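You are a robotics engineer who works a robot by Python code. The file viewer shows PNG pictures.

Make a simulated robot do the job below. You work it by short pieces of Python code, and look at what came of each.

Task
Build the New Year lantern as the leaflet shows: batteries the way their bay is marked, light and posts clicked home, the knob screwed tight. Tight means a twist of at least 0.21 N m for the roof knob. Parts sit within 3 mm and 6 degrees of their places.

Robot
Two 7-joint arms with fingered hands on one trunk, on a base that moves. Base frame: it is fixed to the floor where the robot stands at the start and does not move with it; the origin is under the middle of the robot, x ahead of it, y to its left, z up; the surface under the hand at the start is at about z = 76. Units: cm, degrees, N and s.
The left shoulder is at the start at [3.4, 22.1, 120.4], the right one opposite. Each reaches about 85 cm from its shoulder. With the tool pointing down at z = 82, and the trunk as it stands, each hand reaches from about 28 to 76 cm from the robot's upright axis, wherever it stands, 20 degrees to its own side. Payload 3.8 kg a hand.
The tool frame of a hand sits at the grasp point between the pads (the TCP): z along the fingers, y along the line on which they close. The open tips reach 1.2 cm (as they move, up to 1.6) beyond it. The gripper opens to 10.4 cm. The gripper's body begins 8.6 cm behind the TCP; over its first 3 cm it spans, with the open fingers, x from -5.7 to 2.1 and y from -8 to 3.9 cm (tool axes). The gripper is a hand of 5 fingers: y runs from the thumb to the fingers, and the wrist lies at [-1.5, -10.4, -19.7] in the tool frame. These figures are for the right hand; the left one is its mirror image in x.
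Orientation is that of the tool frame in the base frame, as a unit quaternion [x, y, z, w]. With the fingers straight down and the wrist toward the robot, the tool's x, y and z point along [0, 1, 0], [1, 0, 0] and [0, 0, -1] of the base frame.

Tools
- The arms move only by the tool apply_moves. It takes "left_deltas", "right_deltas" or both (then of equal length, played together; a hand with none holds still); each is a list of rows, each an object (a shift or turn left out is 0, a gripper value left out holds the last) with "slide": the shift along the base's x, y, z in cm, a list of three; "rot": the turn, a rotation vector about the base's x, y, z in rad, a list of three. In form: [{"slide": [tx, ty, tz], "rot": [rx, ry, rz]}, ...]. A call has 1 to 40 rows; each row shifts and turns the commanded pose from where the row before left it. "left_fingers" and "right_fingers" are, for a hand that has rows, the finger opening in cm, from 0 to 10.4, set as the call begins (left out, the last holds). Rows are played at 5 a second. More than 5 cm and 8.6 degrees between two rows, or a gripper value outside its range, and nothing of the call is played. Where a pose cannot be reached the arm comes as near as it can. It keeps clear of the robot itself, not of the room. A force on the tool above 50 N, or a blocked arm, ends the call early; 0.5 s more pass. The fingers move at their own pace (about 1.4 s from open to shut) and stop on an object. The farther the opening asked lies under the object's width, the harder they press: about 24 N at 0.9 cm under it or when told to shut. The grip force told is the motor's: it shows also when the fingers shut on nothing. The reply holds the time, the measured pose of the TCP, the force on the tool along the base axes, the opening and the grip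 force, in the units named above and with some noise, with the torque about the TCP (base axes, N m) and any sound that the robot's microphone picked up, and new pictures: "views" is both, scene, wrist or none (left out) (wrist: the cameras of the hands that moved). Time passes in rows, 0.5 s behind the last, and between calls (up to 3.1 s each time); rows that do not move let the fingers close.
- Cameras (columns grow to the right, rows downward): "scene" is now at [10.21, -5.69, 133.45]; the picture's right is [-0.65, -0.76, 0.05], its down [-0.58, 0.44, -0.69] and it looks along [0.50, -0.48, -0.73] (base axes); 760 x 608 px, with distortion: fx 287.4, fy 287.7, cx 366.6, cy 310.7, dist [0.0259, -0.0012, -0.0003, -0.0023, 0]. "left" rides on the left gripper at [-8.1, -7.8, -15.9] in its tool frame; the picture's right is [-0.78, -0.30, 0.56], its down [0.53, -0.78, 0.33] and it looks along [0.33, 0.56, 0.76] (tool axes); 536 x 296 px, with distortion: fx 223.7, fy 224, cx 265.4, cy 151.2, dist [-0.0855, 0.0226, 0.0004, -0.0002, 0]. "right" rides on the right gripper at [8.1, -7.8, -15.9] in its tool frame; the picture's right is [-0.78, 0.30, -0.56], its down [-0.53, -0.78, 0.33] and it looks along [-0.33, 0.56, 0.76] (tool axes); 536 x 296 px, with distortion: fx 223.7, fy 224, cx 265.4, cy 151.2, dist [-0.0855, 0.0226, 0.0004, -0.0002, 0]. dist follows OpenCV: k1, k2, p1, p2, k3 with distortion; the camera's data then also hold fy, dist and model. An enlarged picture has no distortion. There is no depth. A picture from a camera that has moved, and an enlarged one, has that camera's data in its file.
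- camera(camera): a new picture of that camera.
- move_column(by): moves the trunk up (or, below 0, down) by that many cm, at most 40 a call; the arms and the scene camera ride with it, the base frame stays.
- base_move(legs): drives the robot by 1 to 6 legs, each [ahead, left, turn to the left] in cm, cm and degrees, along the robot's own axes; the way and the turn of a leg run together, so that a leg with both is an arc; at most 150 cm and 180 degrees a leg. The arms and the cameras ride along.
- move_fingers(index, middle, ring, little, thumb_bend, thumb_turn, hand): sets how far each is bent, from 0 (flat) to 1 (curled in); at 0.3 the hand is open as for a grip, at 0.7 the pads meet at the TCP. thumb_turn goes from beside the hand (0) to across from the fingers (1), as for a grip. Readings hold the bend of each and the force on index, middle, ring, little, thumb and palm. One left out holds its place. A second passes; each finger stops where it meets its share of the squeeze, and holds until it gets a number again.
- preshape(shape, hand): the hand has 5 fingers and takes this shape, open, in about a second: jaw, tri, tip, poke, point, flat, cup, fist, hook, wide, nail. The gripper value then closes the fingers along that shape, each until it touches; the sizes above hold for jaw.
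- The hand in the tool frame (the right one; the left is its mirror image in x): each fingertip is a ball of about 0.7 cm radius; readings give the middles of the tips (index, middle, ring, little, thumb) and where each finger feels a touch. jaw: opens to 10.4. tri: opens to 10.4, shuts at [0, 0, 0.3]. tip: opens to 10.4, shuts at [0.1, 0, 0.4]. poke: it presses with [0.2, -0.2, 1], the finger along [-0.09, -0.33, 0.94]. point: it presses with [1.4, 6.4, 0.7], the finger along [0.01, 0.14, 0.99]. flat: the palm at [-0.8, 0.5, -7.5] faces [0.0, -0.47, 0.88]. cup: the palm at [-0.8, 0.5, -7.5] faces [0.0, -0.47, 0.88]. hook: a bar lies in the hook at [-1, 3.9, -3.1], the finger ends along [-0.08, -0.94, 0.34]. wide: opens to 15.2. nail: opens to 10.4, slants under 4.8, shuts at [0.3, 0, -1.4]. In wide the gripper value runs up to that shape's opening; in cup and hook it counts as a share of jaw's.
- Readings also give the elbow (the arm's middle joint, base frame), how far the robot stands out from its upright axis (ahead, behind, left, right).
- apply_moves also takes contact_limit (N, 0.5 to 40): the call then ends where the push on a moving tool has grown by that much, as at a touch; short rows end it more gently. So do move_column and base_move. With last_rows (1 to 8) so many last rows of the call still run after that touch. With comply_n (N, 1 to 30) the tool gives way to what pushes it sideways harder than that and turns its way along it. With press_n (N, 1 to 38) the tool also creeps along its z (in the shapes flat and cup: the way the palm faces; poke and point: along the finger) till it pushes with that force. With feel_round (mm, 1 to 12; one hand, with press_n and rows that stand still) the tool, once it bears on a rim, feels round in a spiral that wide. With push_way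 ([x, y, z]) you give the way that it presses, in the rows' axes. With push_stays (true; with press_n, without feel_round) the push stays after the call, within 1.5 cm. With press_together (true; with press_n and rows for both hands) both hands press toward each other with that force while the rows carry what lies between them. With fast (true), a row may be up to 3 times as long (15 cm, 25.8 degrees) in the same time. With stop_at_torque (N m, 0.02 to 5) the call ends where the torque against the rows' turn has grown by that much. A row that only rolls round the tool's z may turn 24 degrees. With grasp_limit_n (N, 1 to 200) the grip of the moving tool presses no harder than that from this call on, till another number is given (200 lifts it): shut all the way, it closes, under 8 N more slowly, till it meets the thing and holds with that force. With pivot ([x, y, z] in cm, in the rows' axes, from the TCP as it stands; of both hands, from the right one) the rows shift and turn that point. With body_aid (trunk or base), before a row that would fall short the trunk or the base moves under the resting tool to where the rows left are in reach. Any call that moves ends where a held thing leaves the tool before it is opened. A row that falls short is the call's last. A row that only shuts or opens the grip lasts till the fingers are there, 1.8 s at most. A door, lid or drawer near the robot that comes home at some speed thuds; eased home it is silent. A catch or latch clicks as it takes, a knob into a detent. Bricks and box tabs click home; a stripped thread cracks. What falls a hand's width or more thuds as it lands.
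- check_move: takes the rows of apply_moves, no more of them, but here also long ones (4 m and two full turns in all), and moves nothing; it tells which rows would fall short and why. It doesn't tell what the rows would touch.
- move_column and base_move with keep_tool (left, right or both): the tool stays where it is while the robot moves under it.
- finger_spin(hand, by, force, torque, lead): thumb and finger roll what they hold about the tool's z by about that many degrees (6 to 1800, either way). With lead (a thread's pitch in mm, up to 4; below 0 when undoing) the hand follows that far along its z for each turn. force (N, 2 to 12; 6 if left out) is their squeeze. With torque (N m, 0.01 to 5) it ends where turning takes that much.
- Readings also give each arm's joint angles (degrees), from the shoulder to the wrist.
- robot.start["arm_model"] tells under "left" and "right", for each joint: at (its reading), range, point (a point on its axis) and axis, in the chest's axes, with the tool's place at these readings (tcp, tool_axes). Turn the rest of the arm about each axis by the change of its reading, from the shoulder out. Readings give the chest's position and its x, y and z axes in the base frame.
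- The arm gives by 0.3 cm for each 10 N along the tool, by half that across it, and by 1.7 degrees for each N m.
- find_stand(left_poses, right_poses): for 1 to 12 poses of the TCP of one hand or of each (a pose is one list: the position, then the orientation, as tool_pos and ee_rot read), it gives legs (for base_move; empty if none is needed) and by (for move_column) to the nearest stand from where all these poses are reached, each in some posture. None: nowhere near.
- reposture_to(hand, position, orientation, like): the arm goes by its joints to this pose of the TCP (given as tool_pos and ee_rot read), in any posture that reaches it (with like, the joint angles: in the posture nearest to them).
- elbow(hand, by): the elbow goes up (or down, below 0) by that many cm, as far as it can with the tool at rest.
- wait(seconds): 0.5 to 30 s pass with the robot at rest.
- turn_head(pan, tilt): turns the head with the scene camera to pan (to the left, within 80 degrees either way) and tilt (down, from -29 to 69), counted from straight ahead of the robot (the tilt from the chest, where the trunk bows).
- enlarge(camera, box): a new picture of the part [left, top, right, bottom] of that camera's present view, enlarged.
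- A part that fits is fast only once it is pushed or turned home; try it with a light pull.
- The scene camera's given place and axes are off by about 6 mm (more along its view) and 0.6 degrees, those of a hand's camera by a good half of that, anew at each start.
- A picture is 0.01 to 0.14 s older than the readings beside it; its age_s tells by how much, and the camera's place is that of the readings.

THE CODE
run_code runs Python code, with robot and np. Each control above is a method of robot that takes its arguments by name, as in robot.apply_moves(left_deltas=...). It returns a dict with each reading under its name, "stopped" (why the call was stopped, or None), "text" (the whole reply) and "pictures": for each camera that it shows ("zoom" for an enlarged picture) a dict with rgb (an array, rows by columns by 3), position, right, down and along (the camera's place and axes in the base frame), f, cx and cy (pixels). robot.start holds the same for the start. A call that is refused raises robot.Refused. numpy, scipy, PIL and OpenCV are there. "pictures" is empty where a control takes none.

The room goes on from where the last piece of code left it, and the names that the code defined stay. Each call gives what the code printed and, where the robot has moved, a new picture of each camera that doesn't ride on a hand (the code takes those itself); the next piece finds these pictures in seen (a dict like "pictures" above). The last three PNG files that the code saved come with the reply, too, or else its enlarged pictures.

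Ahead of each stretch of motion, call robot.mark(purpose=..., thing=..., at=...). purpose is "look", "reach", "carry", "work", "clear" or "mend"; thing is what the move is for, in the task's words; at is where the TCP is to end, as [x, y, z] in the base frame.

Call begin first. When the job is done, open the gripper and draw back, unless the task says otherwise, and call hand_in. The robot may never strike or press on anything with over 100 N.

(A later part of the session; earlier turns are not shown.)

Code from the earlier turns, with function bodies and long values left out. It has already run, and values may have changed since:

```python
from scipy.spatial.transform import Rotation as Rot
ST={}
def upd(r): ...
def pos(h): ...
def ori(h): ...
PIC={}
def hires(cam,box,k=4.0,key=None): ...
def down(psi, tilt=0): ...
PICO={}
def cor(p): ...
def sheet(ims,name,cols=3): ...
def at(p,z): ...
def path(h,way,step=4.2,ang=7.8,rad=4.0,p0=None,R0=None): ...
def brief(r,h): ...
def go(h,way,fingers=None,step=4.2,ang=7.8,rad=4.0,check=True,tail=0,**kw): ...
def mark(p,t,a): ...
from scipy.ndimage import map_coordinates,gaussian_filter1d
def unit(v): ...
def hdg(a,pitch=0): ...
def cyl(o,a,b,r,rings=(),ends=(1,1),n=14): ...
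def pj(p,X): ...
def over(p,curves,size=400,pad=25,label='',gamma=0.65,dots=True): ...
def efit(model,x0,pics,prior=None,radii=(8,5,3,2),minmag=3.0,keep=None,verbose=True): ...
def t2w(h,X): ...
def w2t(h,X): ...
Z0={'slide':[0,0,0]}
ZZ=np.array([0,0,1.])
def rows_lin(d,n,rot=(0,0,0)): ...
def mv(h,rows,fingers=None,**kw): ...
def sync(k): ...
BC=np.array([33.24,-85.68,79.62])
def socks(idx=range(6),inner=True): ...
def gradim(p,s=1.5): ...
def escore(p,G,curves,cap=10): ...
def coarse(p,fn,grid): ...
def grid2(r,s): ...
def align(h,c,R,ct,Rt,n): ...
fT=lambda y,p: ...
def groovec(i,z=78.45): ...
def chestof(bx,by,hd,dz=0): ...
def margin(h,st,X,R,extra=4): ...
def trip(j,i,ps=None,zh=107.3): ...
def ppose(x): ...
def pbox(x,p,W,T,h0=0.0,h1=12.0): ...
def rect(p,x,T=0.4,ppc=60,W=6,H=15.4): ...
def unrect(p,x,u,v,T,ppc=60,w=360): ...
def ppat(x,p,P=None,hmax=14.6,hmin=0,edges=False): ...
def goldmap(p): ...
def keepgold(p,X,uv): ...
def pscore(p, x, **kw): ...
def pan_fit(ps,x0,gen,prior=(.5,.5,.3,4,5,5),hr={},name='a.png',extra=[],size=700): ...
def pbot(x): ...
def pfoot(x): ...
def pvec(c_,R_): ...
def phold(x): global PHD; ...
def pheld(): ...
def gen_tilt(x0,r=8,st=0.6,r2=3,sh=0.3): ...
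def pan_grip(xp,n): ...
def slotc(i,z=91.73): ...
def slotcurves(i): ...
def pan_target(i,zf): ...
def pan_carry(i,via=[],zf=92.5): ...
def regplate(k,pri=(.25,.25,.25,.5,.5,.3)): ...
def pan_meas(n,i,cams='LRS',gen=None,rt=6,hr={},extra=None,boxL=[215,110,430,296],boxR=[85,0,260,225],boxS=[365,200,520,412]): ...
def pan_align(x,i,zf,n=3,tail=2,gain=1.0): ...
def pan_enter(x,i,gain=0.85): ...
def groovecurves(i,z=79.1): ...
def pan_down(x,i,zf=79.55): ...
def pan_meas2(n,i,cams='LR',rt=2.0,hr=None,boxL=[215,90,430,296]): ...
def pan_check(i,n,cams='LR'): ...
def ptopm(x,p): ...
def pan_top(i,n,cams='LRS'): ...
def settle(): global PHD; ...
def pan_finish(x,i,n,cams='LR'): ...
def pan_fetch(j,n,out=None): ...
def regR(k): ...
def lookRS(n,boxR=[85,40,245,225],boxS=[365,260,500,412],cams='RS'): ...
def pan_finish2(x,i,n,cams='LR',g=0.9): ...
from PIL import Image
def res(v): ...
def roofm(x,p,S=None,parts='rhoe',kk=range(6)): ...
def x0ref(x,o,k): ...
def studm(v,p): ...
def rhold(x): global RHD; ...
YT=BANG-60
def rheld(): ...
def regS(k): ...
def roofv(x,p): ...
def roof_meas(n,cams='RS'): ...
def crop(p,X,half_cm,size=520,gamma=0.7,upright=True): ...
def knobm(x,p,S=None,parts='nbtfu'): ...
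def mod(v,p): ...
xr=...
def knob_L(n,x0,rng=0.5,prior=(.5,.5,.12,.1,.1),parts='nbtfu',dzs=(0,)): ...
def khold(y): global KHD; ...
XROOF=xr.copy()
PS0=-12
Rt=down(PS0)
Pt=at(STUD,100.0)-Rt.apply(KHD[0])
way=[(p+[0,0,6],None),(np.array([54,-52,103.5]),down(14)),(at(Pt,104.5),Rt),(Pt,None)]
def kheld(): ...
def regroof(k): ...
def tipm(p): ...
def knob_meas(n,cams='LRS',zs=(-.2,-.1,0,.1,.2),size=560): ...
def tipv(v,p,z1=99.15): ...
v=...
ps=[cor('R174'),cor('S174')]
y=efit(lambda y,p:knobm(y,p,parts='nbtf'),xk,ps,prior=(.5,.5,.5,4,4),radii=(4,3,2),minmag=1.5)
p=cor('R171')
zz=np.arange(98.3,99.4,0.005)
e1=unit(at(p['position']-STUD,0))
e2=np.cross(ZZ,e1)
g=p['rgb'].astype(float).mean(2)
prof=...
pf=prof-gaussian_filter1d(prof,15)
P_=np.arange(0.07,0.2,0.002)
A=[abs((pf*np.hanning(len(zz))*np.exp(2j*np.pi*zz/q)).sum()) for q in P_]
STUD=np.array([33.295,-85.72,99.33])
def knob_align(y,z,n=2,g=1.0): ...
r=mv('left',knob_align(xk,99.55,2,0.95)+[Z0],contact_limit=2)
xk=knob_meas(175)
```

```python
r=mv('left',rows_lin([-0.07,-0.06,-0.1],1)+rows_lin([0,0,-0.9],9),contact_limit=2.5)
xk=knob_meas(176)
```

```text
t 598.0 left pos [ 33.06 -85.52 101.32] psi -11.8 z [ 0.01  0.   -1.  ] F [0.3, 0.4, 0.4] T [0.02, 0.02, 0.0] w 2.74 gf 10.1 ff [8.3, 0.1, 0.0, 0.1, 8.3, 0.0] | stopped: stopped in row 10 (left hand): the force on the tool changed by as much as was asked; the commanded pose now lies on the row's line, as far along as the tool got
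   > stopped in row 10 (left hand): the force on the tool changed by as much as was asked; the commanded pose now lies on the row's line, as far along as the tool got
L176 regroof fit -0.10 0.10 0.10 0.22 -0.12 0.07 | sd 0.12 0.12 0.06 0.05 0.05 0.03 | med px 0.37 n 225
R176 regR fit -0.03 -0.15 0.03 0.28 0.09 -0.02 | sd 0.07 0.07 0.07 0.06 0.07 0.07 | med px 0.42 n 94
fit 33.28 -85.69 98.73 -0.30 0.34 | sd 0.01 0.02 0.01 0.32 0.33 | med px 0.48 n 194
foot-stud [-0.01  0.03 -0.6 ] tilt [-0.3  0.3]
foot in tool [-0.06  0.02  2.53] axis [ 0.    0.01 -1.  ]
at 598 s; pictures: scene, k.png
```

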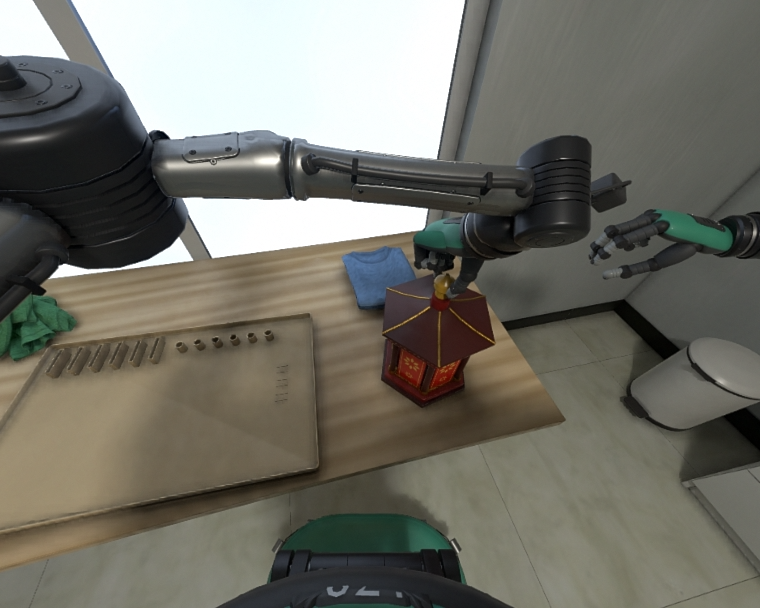

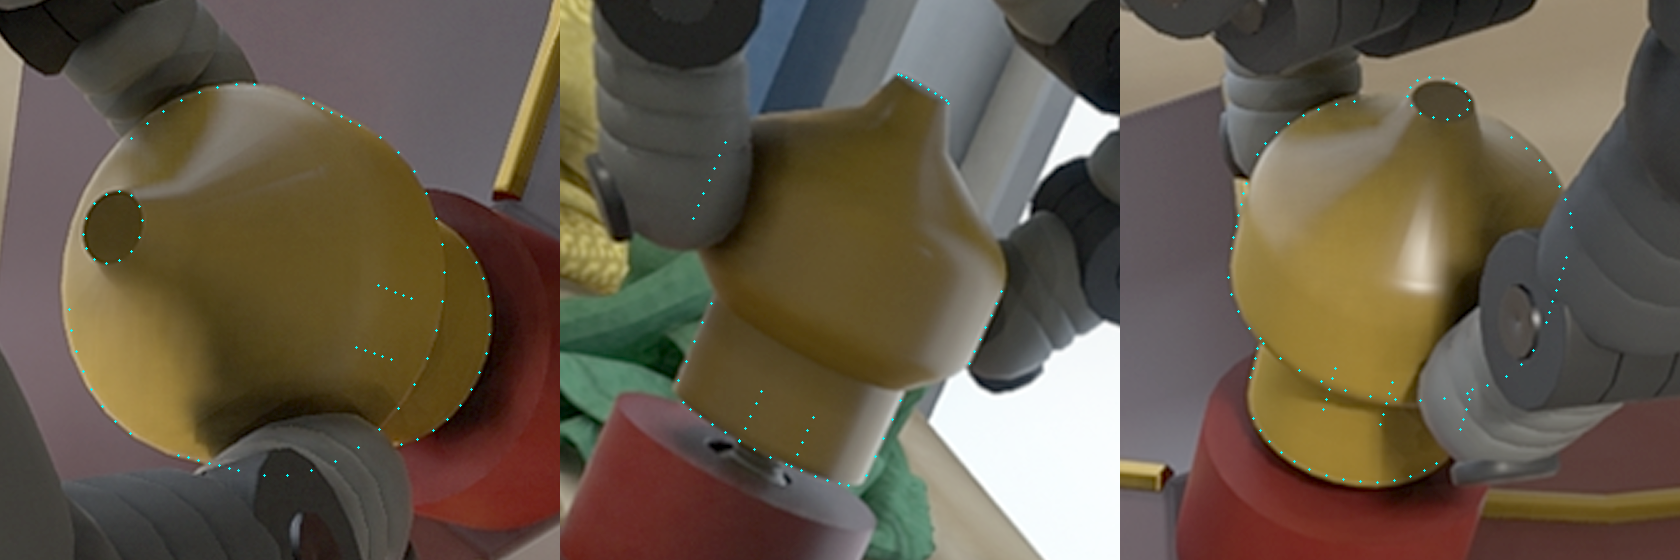

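```python
mark('work','knob',pos('left')-[0,0,0.35])
r=upd(robot.finger_spin(hand='left',by=540,force=6,torque=0.1,lead=1.0));print(r['text'][:700]);brief(r,'left')
def knob_meas2(n,z0,cams='LRS',size=560):
    ps=[]
    if 'L' in cams: hires('left',[150,40,480,296],4.5,'L%s'%n);regroof('L%s'%n);ps.append(cor('L%s'%n))
    ps+=lookRS(n,[75,0,260,225],[370,225,530,412],cams);Gs=[gradim(p) for p in ps]
    y=max([np.r_[STUD[:2]+g,z0+dz,0,0] for g in grid2(0.1,0.05) for dz in np.arange(-.5,.21,.05)],key=lambda y:sum(escore(p,G,knobm(y,p)) for p,G in zip(ps,Gs)))
    y=efit(knobm,y,ps,prior=(.5,.5,.5,4,4),radii=(4,3,2),minmag=1.5)
    sheet([over(p,knobm(y,p),size,pad=45) for p in ps],'k.png',len(ps))
    print('knob foot z %.2f'%y[2],'off',np.round(y[:2]-STUD[:2],2),'tilt',np.round(y[3:],1),'in tool',w2t('left',y[:3]))
    pr=[p for p in ps if p['cam']!='left'];xr=efit(roofv,XROOF,pr,prior=(1,1,.5,3,2,2),radii=(8,5,3,2));print('roof yaw %.2f'%(xr[3]-YT))
    return y
xk=knob_meas2(177,98.73)
```

```text
time: 628.2
left_tool_pos: [33.04, -85.46, 101.18]
left_ee_rot: [0.776, 0.631, 0.003, 0.003]
left_contact_force: [-0.7, 0.7, 0.7]
left_torque: [0.04, 0.01, 0.03]
left_grip_width: 3.5
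left_grip_force: 0.1
left_shape: tip
left_bend: [0.56, 0.95, 0.97, 0.98, 0.57, 1.0]
left_finger forces: [0.0, 0.1, 0.0, 0.0, 0.0, 0.0]
left_fingertips: [[0.0, 2.43, 0.4], [0.66, -0.27, -5.06], [2.55, -0.59, -5.83], [3.69, -0.75, -6.51], [-0.02, -2.5, 0.35]]
left_joint angles: [102.5, -1.8, -95.7, 90.0, 62.7, -98.1, 110.6]
left_elbow: [38.2, -52.7, 123.67]
right_tool_pos: [23.03, -112.84, 99.43]
right_ee_rot: [0.414, 0.846, 0.326, 0.082]
right_contact_force: [-0.9, -0.1, 0.2]
right_torque: [0.0, 0.01, 0.04]
right
t 628.2 left pos [ 33.04 -85.46 101.18] psi -11.8 z [ 0.01 -0.   -1.  ] F [-0.7, 0.7, 0.7] T [0.04, 0.01, 0.03] w 3.5 gf 0.1 ff [0.0, 0.1, 0.0, 0.0, 0.0, 0.0] | stopped: None
   > fingers rolled: 539.0
   > strokes: 15
L177 regroof fit -0.07 0.15 0.13 0.08 -0.18 -0.10 | sd 0.12 0.12 0.06 0.05 0.05 0.03 | med px 0.31 n 232
R177 regR fit -0.04 -0.16 0.03 0.27 0.10 -0.01 | sd 0.07 0.07 0.07 0.06 0.07 0.07 | med px 0.41 n 93
fit 33.31 -85.67 98.50 0.01 0.46 | sd 0.02 0.02 0.01 0.38 0.35 | med px 0.74 n 207
knob foot z 98.50 off [0.01 0.05] tilt [0.  0.5] in tool [-0.02  0.01  2.59]
fit 33.20 -85.57 98.34 -38.62 0.07 0.08 | sd 0.01 0.01 0.01 0.06 0.08 0.07 | med px 0.50 n 505
roof yaw 0.78
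at 628 s; pictures: scene, k.png
```

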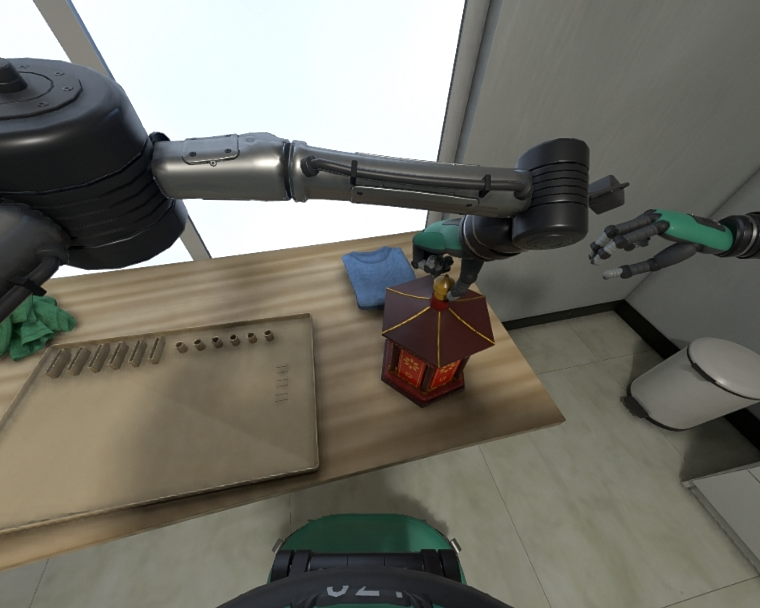

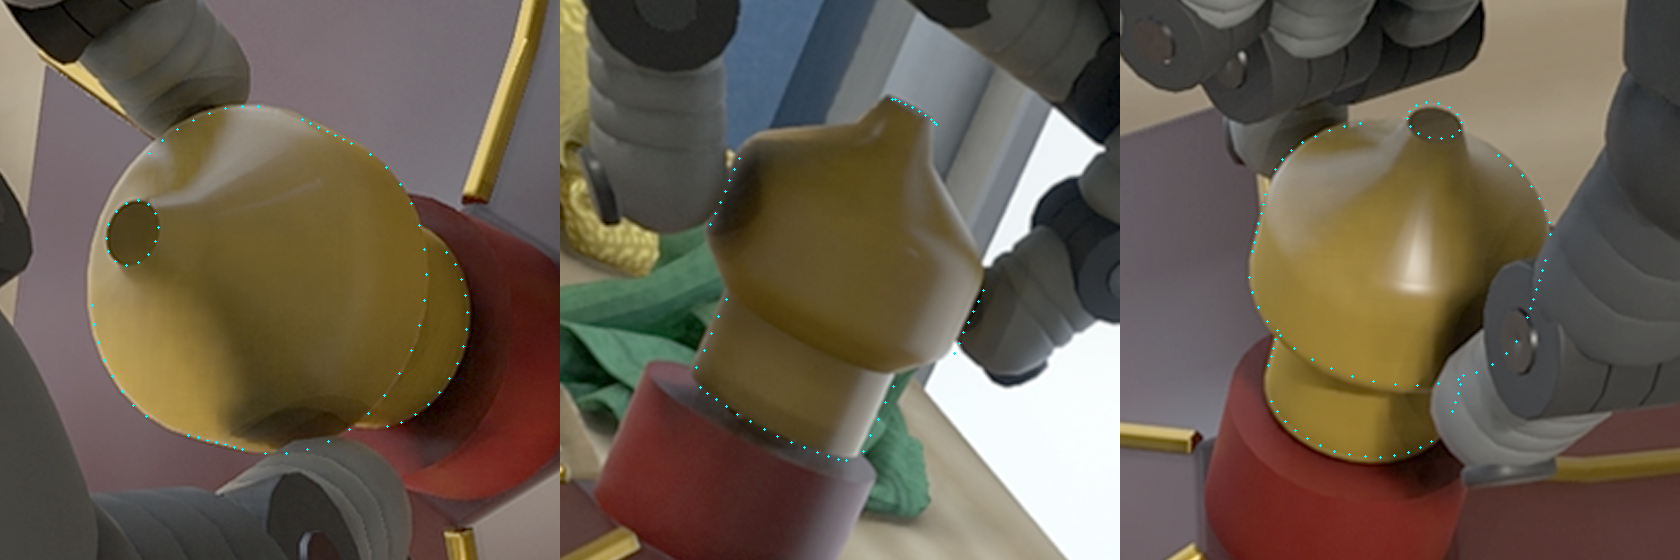

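```python
r=upd(robot.finger_spin(hand='left',by=720,force=7,torque=0.1,lead=1.4));brief(r,'left');print('\n'.join(r['text'].split('\n')[-9:]))
xk=knob_meas2(178,98.45)
```

```text
t 658.7 left pos [ 33.17 -85.61 100.84] psi -11.8 z [ 0.01 -0.   -1.  ] F [0.5, -0.5, -0.6] T [0.0, 0.01, 0.01] w 3.14 gf 0.1 ff [0.1, 0.0, 0.0, 0.0, 0.0, 0.0] | stopped: the twist at the wrist rose to the torque asked for
   > fingers rolled: 529.0
   > strokes: 14
trunk travel left (down, up): [-27.7, 18.0]
robot x, y, heading: [1.48, -51.47, -32.2]
stands out: [57.1, 37.8, 32.4, 66.2]
chest position: [0.82, -50.98, 120.55]
chest axes: [[0.8434, -0.5303, -0.0864], [0.5323, 0.8465, 0.0001], [0.0731, -0.0461, 0.9963]]
head pan, tilt: [0.0, 45.1]
fingers rolled: 529.0
strokes: 14
stopped: the twist at the wrist rose to the torque asked for
L178 regroof fit -0.06 -0.03 0.86 0.12 -0.33 -0.07 | sd 0.13 0.14 0.06 0.06 0.06 0.04 | med px 0.76 n 231
R178 regR fit -0.04 -0.16 0.03 0.28 0.09 -0.02 | sd 0.07 0.07 0.07 0.06 0.07 0.07 | med px 0.37 n 93
fit 33.31 -85.69 98.32 0.16 0.26 | sd 0.02 0.02 0.01 0.36 0.34 | med px 0.73 n 195
knob foot z 98.32 off [0.02 0.03] tilt [0.2 0.3] in tool [-0.09  0.01  2.51]
fit 33.21 -85.60 98.34 -39.55 0.09 0.09 | sd 0.01 0.01 0.01 0.06 0.08 0.07 | med px 0.47 n 491
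roof yaw -0.15
at 659 s; pictures: scene, k.png
```

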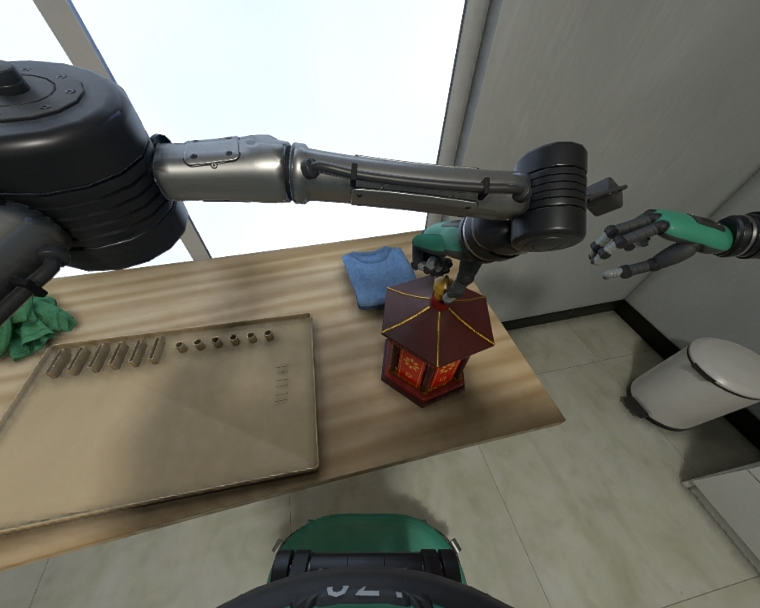

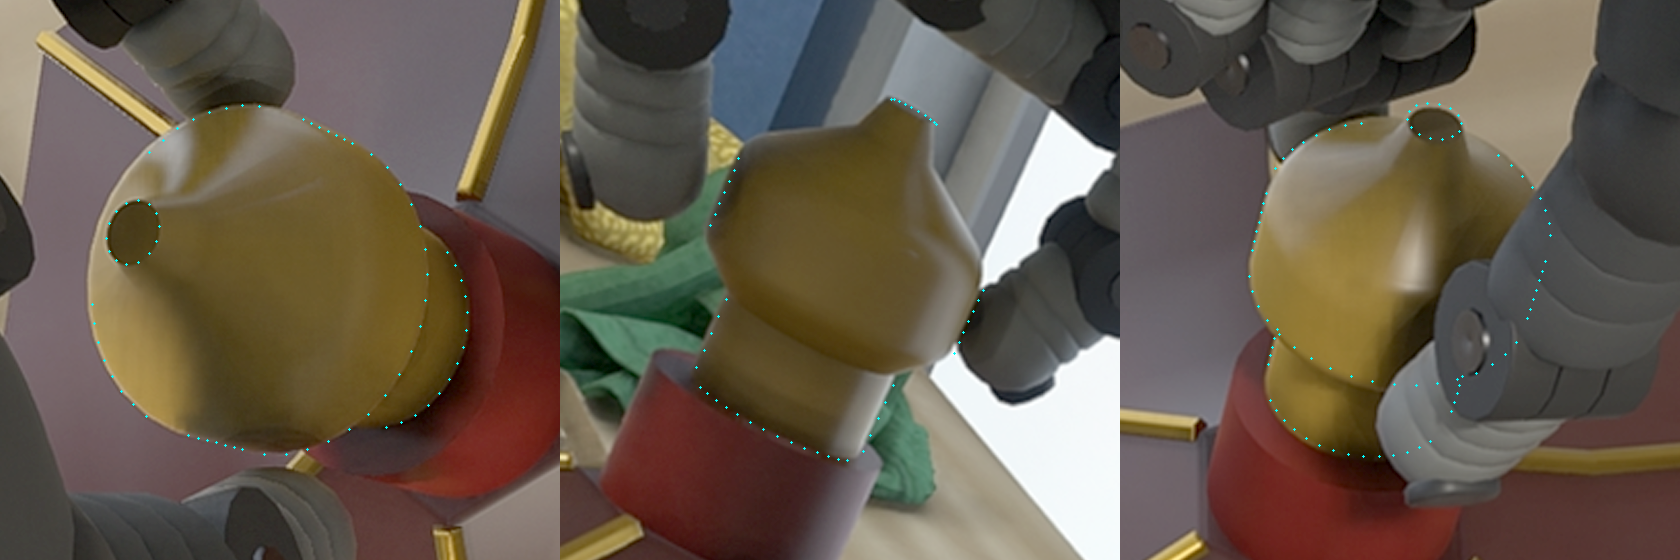

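```python
mark('work','knob',pos('left'))
print(ST['left_fingertips'])
r=mv('left',[Z0],fingers=4.1)
r=mv('left',[Z0]*3,fingers=1.6,grasp_limit_n=26);print(ST['left_touch'],ST['left_fingertips'])
T0=np.array(ST['left_torque'])
rows=[{'slide':[0,0,0],'rot':[0,0,-np.radians(2.0)]}]*16
r=mv('left',rows,press_n=6,stop_at_torque=0.29);print(ST['left_touch'],ST['left_fingertips'])
print('\n'.join(r['text'].split('\n')[-4:]))
```

```text
[[-0.63, 2.27, 0.45], [0.92, -0.42, -5.21], [2.55, -0.7, -5.93], [3.69, -0.75, -6.51], [0.49, -2.37, 0.35]]
t 659.4 left pos [ 33.17 -85.62 100.86] psi -11.8 z [ 0.01 -0.   -1.  ] F [0.2, -0.3, -0.1] T [0.01, -0.02, 0.01] w 3.76 gf 0.0 ff [0.0, 0.1, 0.0, 0.0, 0.0, 0.0] | stopped: None
t 660.9 left pos [ 33.18 -85.42 100.98] psi -11.6 z [ 0.01  0.   -1.  ] F [0.6, 2.0, 1.3] T [0.01, -0.04, 0.16] w 2.52 gf 23.8 ff [21.5, 0.0, 0.1, 0.0, 20.4, 0.0] | stopped: None
[[-0.42, 1.57, 0.35], None, None, None, [-0.17, -1.53, 0.3]] [[-0.29, 2.06, 0.38], [0.88, -0.31, -5.7], [2.48, -0.65, -6.39], [3.65, -0.6, -6.95], [-0.06, -2.02, 0.27]]
t 665.3 left pos [ 33.3  -85.39 100.86] psi -43.2 z [ 0.01 -0.01 -1.  ] F [1.8, 2.3, 5.6] T [-0.01, -0.02, 0.35] w 2.54 gf 24.1 ff [25.2, 0.1, 0.0, 0.0, 22.5, 0.0] | stopped: None
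[[-0.09, 1.66, 0.41], None, None, None, [-0.48, -1.58, 0.29]] [[-0.06, 2.04, 0.42], [1.0, -0.23, -5.95], [2.57, -0.42, -6.53], [3.65, -0.48, -7.07], [-0.5, -1.98, 0.2]]
stands out: [57.1, 37.8, 32.4, 66.2]
chest position: [0.8, -50.91, 120.55]
chest axes: [[0.8434, -0.5304, -0.0859], [0.5324, 0.8465, -0.0004], [0.0729, -0.0454, 0.9963]]
head pan, tilt: [0.0, 45.1]
at 665 s; pictures: scene
```

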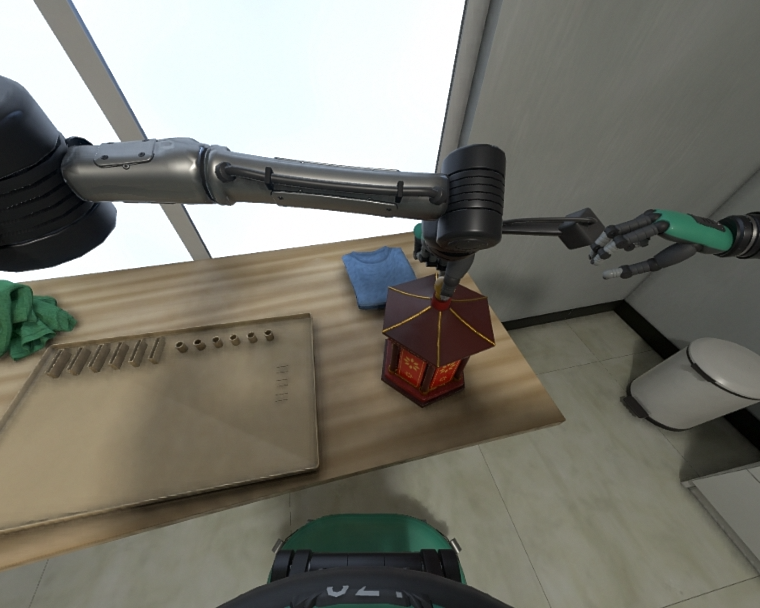

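```python
print([l for l in r['text'].split('\n') if any(w in l.lower() for w in('sound','crack','heard','click','torque','stopped'))], list(r.keys()))
Ts=[]
for _ in range(6):
    q=robot.camera(camera='left')
    if 'left_torque' in q: Ts.append(q['left_torque'])
print(np.round(Ts,2))
ps=lookRS(179,[75,0,260,225],[370,225,530,412],'RS')
xr=efit(roofv,XROOF,ps,prior=(1,1,.5,3,2,2),radii=(8,5,3,2));print('roof yaw %.2f'%(xr[3]-YT))
sheet([over(p,roofv(xr,p)+socks(inner=False),900) for p in ps],'k.png',2)
```

```text
['left_torque: [-0.01, -0.02, 0.35]', 'right_torque: [0.0, 0.03, 0.02]'] ['stopped', 'text', 'time', 'left_tool_pos', 'left_ee_rot', 'left_contact_force', 'left_torque', 'left_grip_width', 'left_grip_force', 'left_shape', 'left_bend', 'left_finger forces', 'left_fingertips', 'left_touch', 'left_joint angles', 'left_elbow', 'right_tool_pos', 'right_ee_rot', 'right_contact_force', 'right_torque', 'right_grip_width', 'right_grip_force', 'right_shape', 'right_bend', 'right_finger forces', 'right_fingertips', 'right_joint angles', 'right_elbow', "left joints allow a turn about the tool's z of", 'trunk travel left (down, up)', 'robot x, y, heading', 'stands out', 'chest position', 'chest axes', 'head pan, tilt', 'pictures']
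[]
R179 regR fit 0.12 -0.21 0.10 0.23 0.12 -0.10 | sd 0.07 0.07 0.07 0.06 0.07 0.07 | med px 0.38 n 91
fit 33.15 -85.74 98.32 -40.29 0.10 0.12 | sd 0.01 0.01 0.01 0.06 0.08 0.07 | med px 0.42 n 505
roof yaw -0.89
at 665 s; pictures: k.png
```

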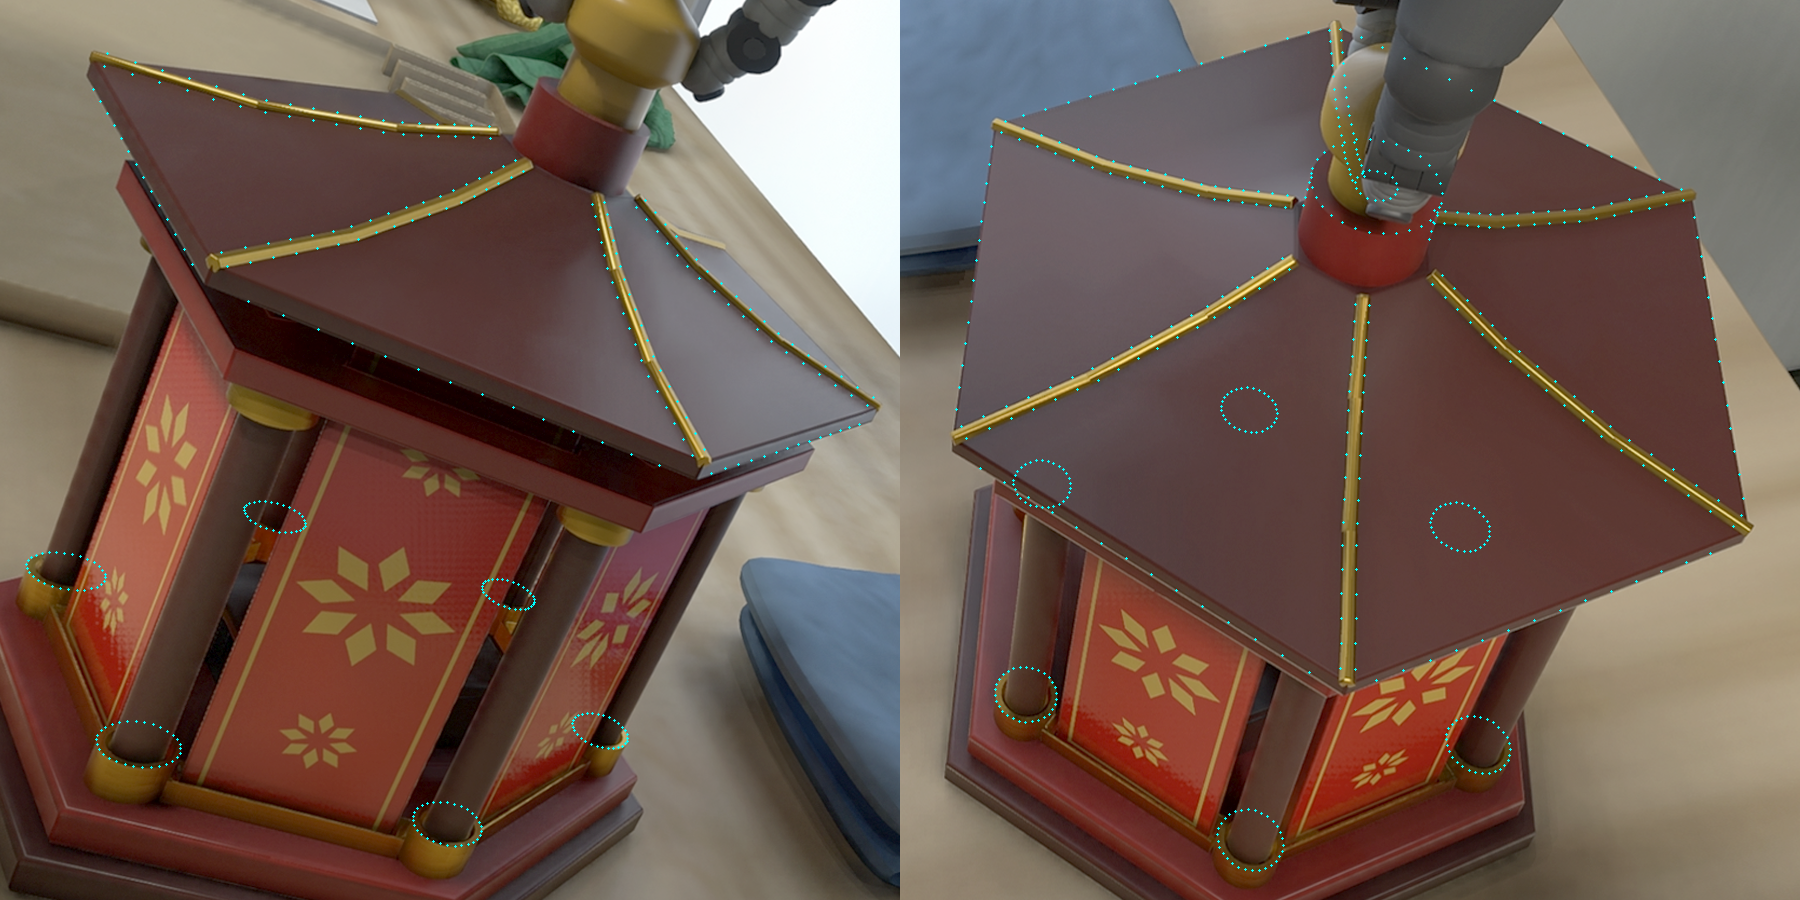

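```python
p=pos('left');E=np.array([41,-64,109.])
rows=[Z0,Z0]+path('left',[(p+[0,0,6.5],None),(E,down(-60))],3.8,7,3)
t=robot.check_move(left_deltas=rows)['text'].split('\n')[0];print(t)
if 'every row' in t:
    mark('clear','knob',E)
    r=mv('left',rows,fingers=6.5)
    print([l for l in r['text'].split('\n') if 'sound' in l.lower()])
    ps=lookRS(180,[75,0,260,225],[365,235,520,420],'RS')
    xr=efit(roofv,xr,ps,prior=(1,1,.5,3,2,2),radii=(5,3,2));print('roof yaw %.2f'%(xr[3]-YT),'off',xr[:2]-np.array(BC)[:2])
    y=efit(knobm,np.r_[STUD[:2],98.32,0,0],ps,prior=(.5,.5,.5,4,4),radii=(5,3,2),minmag=1.5);print('knob',y)
    sheet([over(p_,roofv(xr,p_)+socks(inner=False)+knobm(y,p_),900,pad=70) for p_ in ps],'k.png',2)
```

```text
every row is in reach
t 670.4 left pos [ 40.82 -64.01 108.53] psi -60.3 z [ 0.  0. -1.] F [-0.3, 0.5, -0.9] T [-0.01, -0.01, -0.02] w 6.5 gf 0.0 ff [0.0, 0.0, 0.1, 0.0, 0.0, 0.0] | stopped: None
[]
R180 regR fit 0.00 -0.17 -0.02 0.25 0.05 -0.17 | sd 0.07 0.07 0.07 0.06 0.07 0.07 | med px 0.33 n 90
fit 33.19 -85.66 98.34 -40.35 0.07 0.11 | sd 0.01 0.01 0.01 0.06 0.08 0.07 | med px 0.44 n 497
roof yaw -0.95 off [-0.05  0.02]
fit 33.25 -85.70 98.34 0.05 0.03 | sd 0.02 0.02 0.01 0.49 0.47 | med px 0.38 n 134
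knob [ 33.25 -85.7   98.34   0.05   0.03]
at 670 s; pictures: scene, k.png
```

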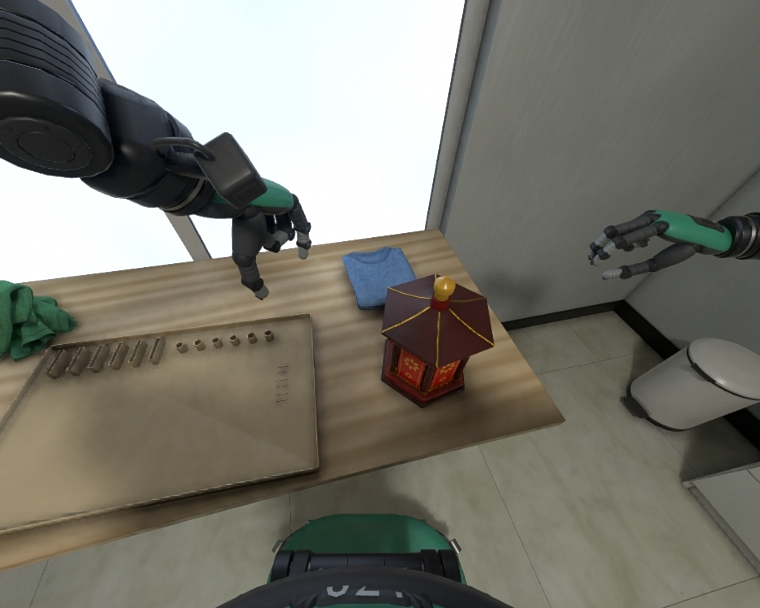

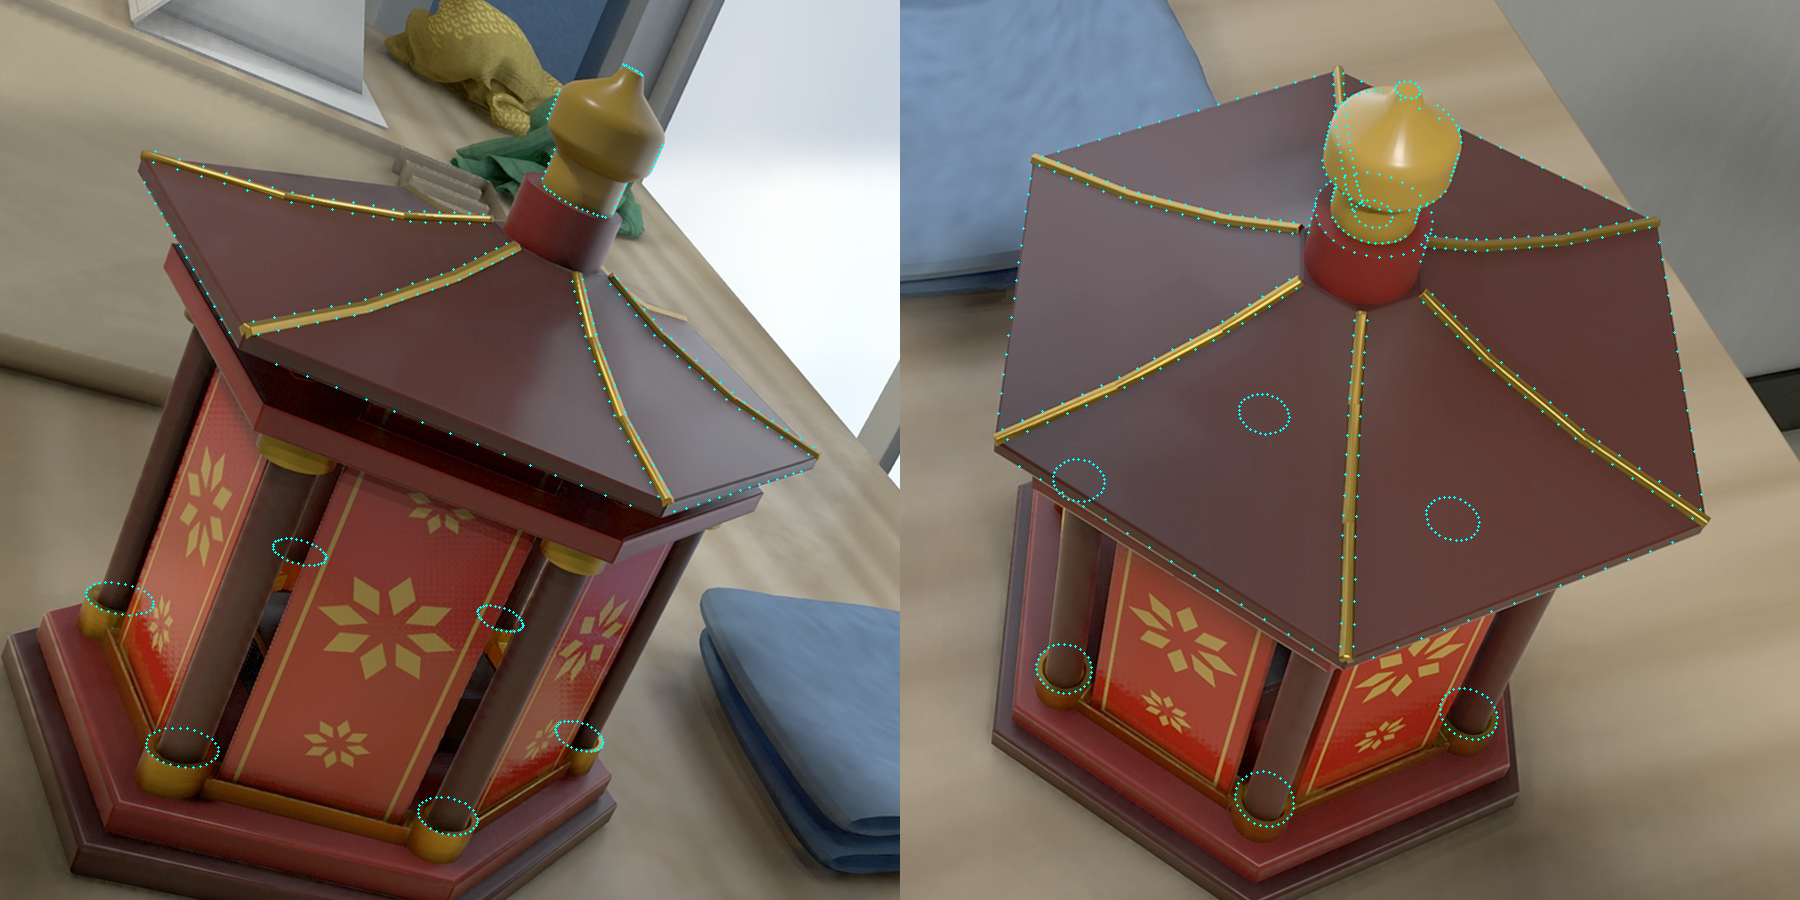

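```python
hires('left',[200,20,480,240],4,'L181')
ims=[]
for i,k in[(1,'S180'),(2,'S180'),(3,'R180'),(4,'R180')]:
    p=cor(k);x0=pvec(*pan_target(i,78.45))
    xx=pan_fit([p],x0,[x0+np.r_[hdg(x0[3])*a+hdg(x0[3]+90)*b,0,0,0]+[0,0,dz,0,0,0] for a in(-.1,0,.1) for b in np.arange(-.2,.21,.05) for dz in np.arange(-.1,.9,.05)],prior=(.07,.07,.5,1,.5,.5),hr={p['cam']:dict(hmax=14.5)} if False else {},name='tmp.png')
    print('side',i,'foot z %.2f'%pfoot(xx)[2],'off',np.round((pfoot(xx)-groovec(i))[:2],2))
Image.fromarray((255*(PIC['L181']['rgb']/255.)**0.7).astype(np.uint8)).save('final_left.png')
```

```text
fit 30.98 -79.68 92.85 -70.21 0.04 -0.02 | sd 0.04 0.05 0.10 0.36 0.13 0.14 | med px 0.01 n 245
scores [43]
side 1 foot z 78.35 off [ 0.02 -0.08]
fit 26.93 -84.64 92.86 -9.61 0.07 0.11 | sd 0.04 0.06 0.11 0.26 0.14 0.20 | med px 0.21 n 208
scores [32]
side 2 foot z 78.36 off [0.08 0.01]
fit 29.08 -90.67 92.96 -129.40 -0.08 -0.06 | sd 0.04 0.05 0.03 0.54 0.16 0.07 | med px 0.24 n 292
scores [62]
side 3 foot z 78.46 off [-0.06  0.03]
fit 35.51 -91.75 92.94 -70.74 -0.18 -0.26 | sd 0.05 0.05 0.04 0.30 0.14 0.28 | med px 0.25 n 216
scores [33]
side 4 foot z 78.44 off [-0.07 -0.06]
at 670 s; pictures: tmp.png, final_left.png
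```

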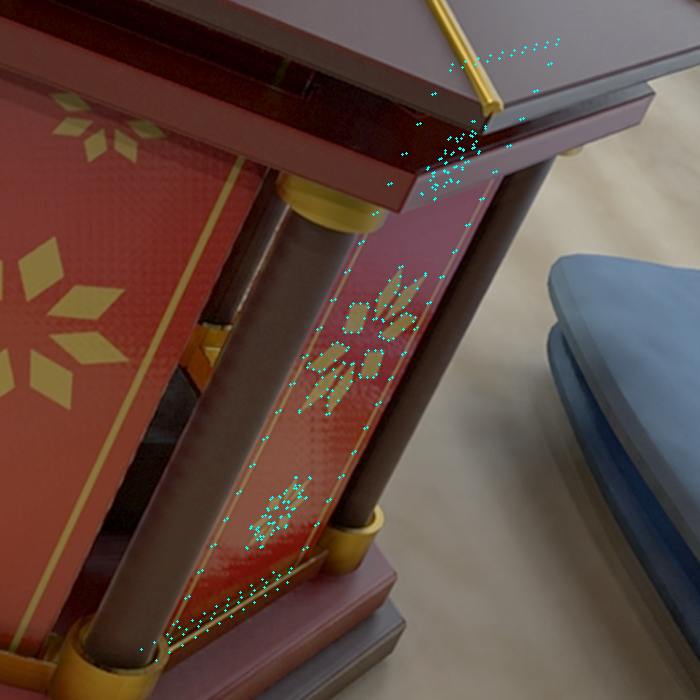

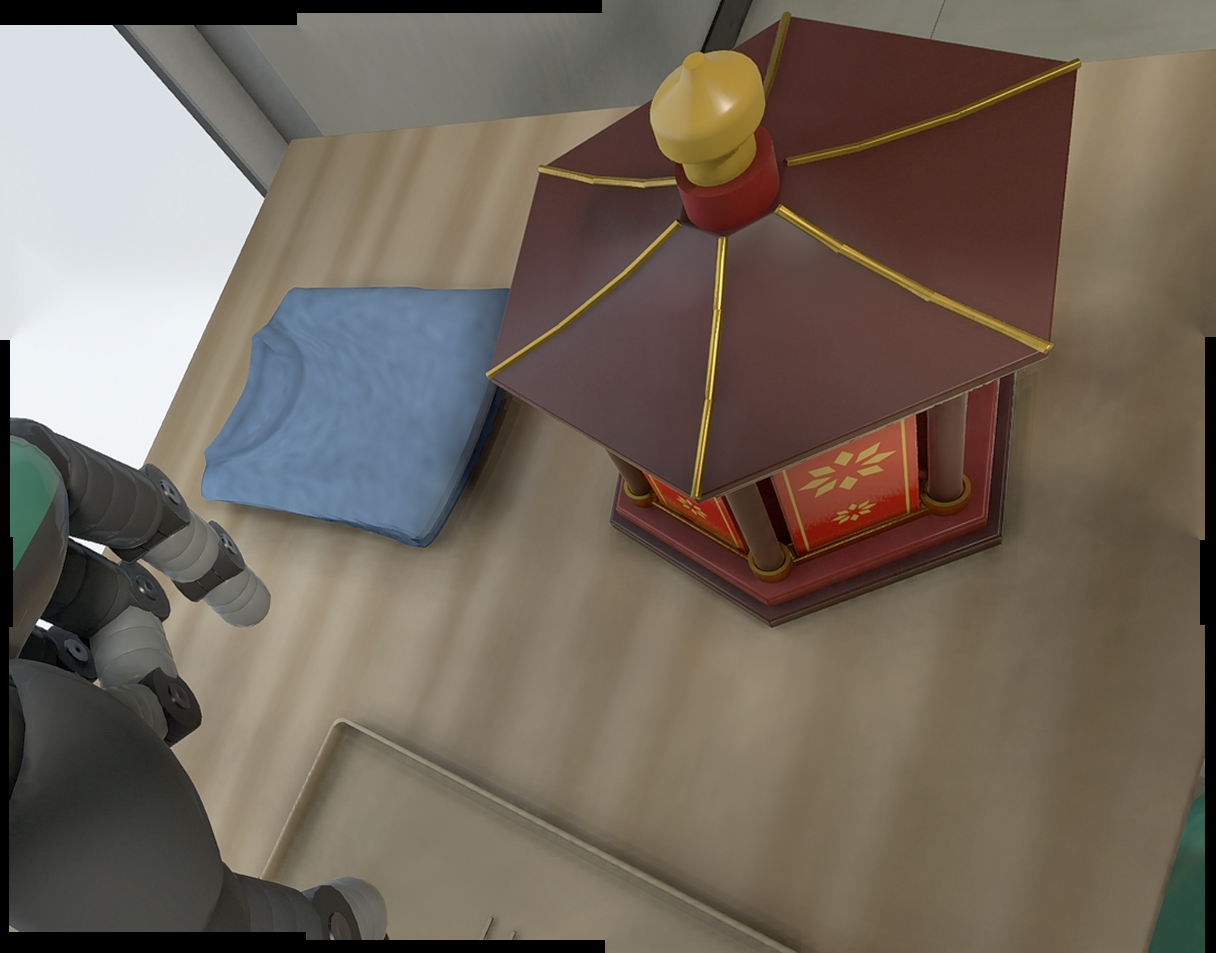

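Request:
hand_in()

```text
Handed in.
```

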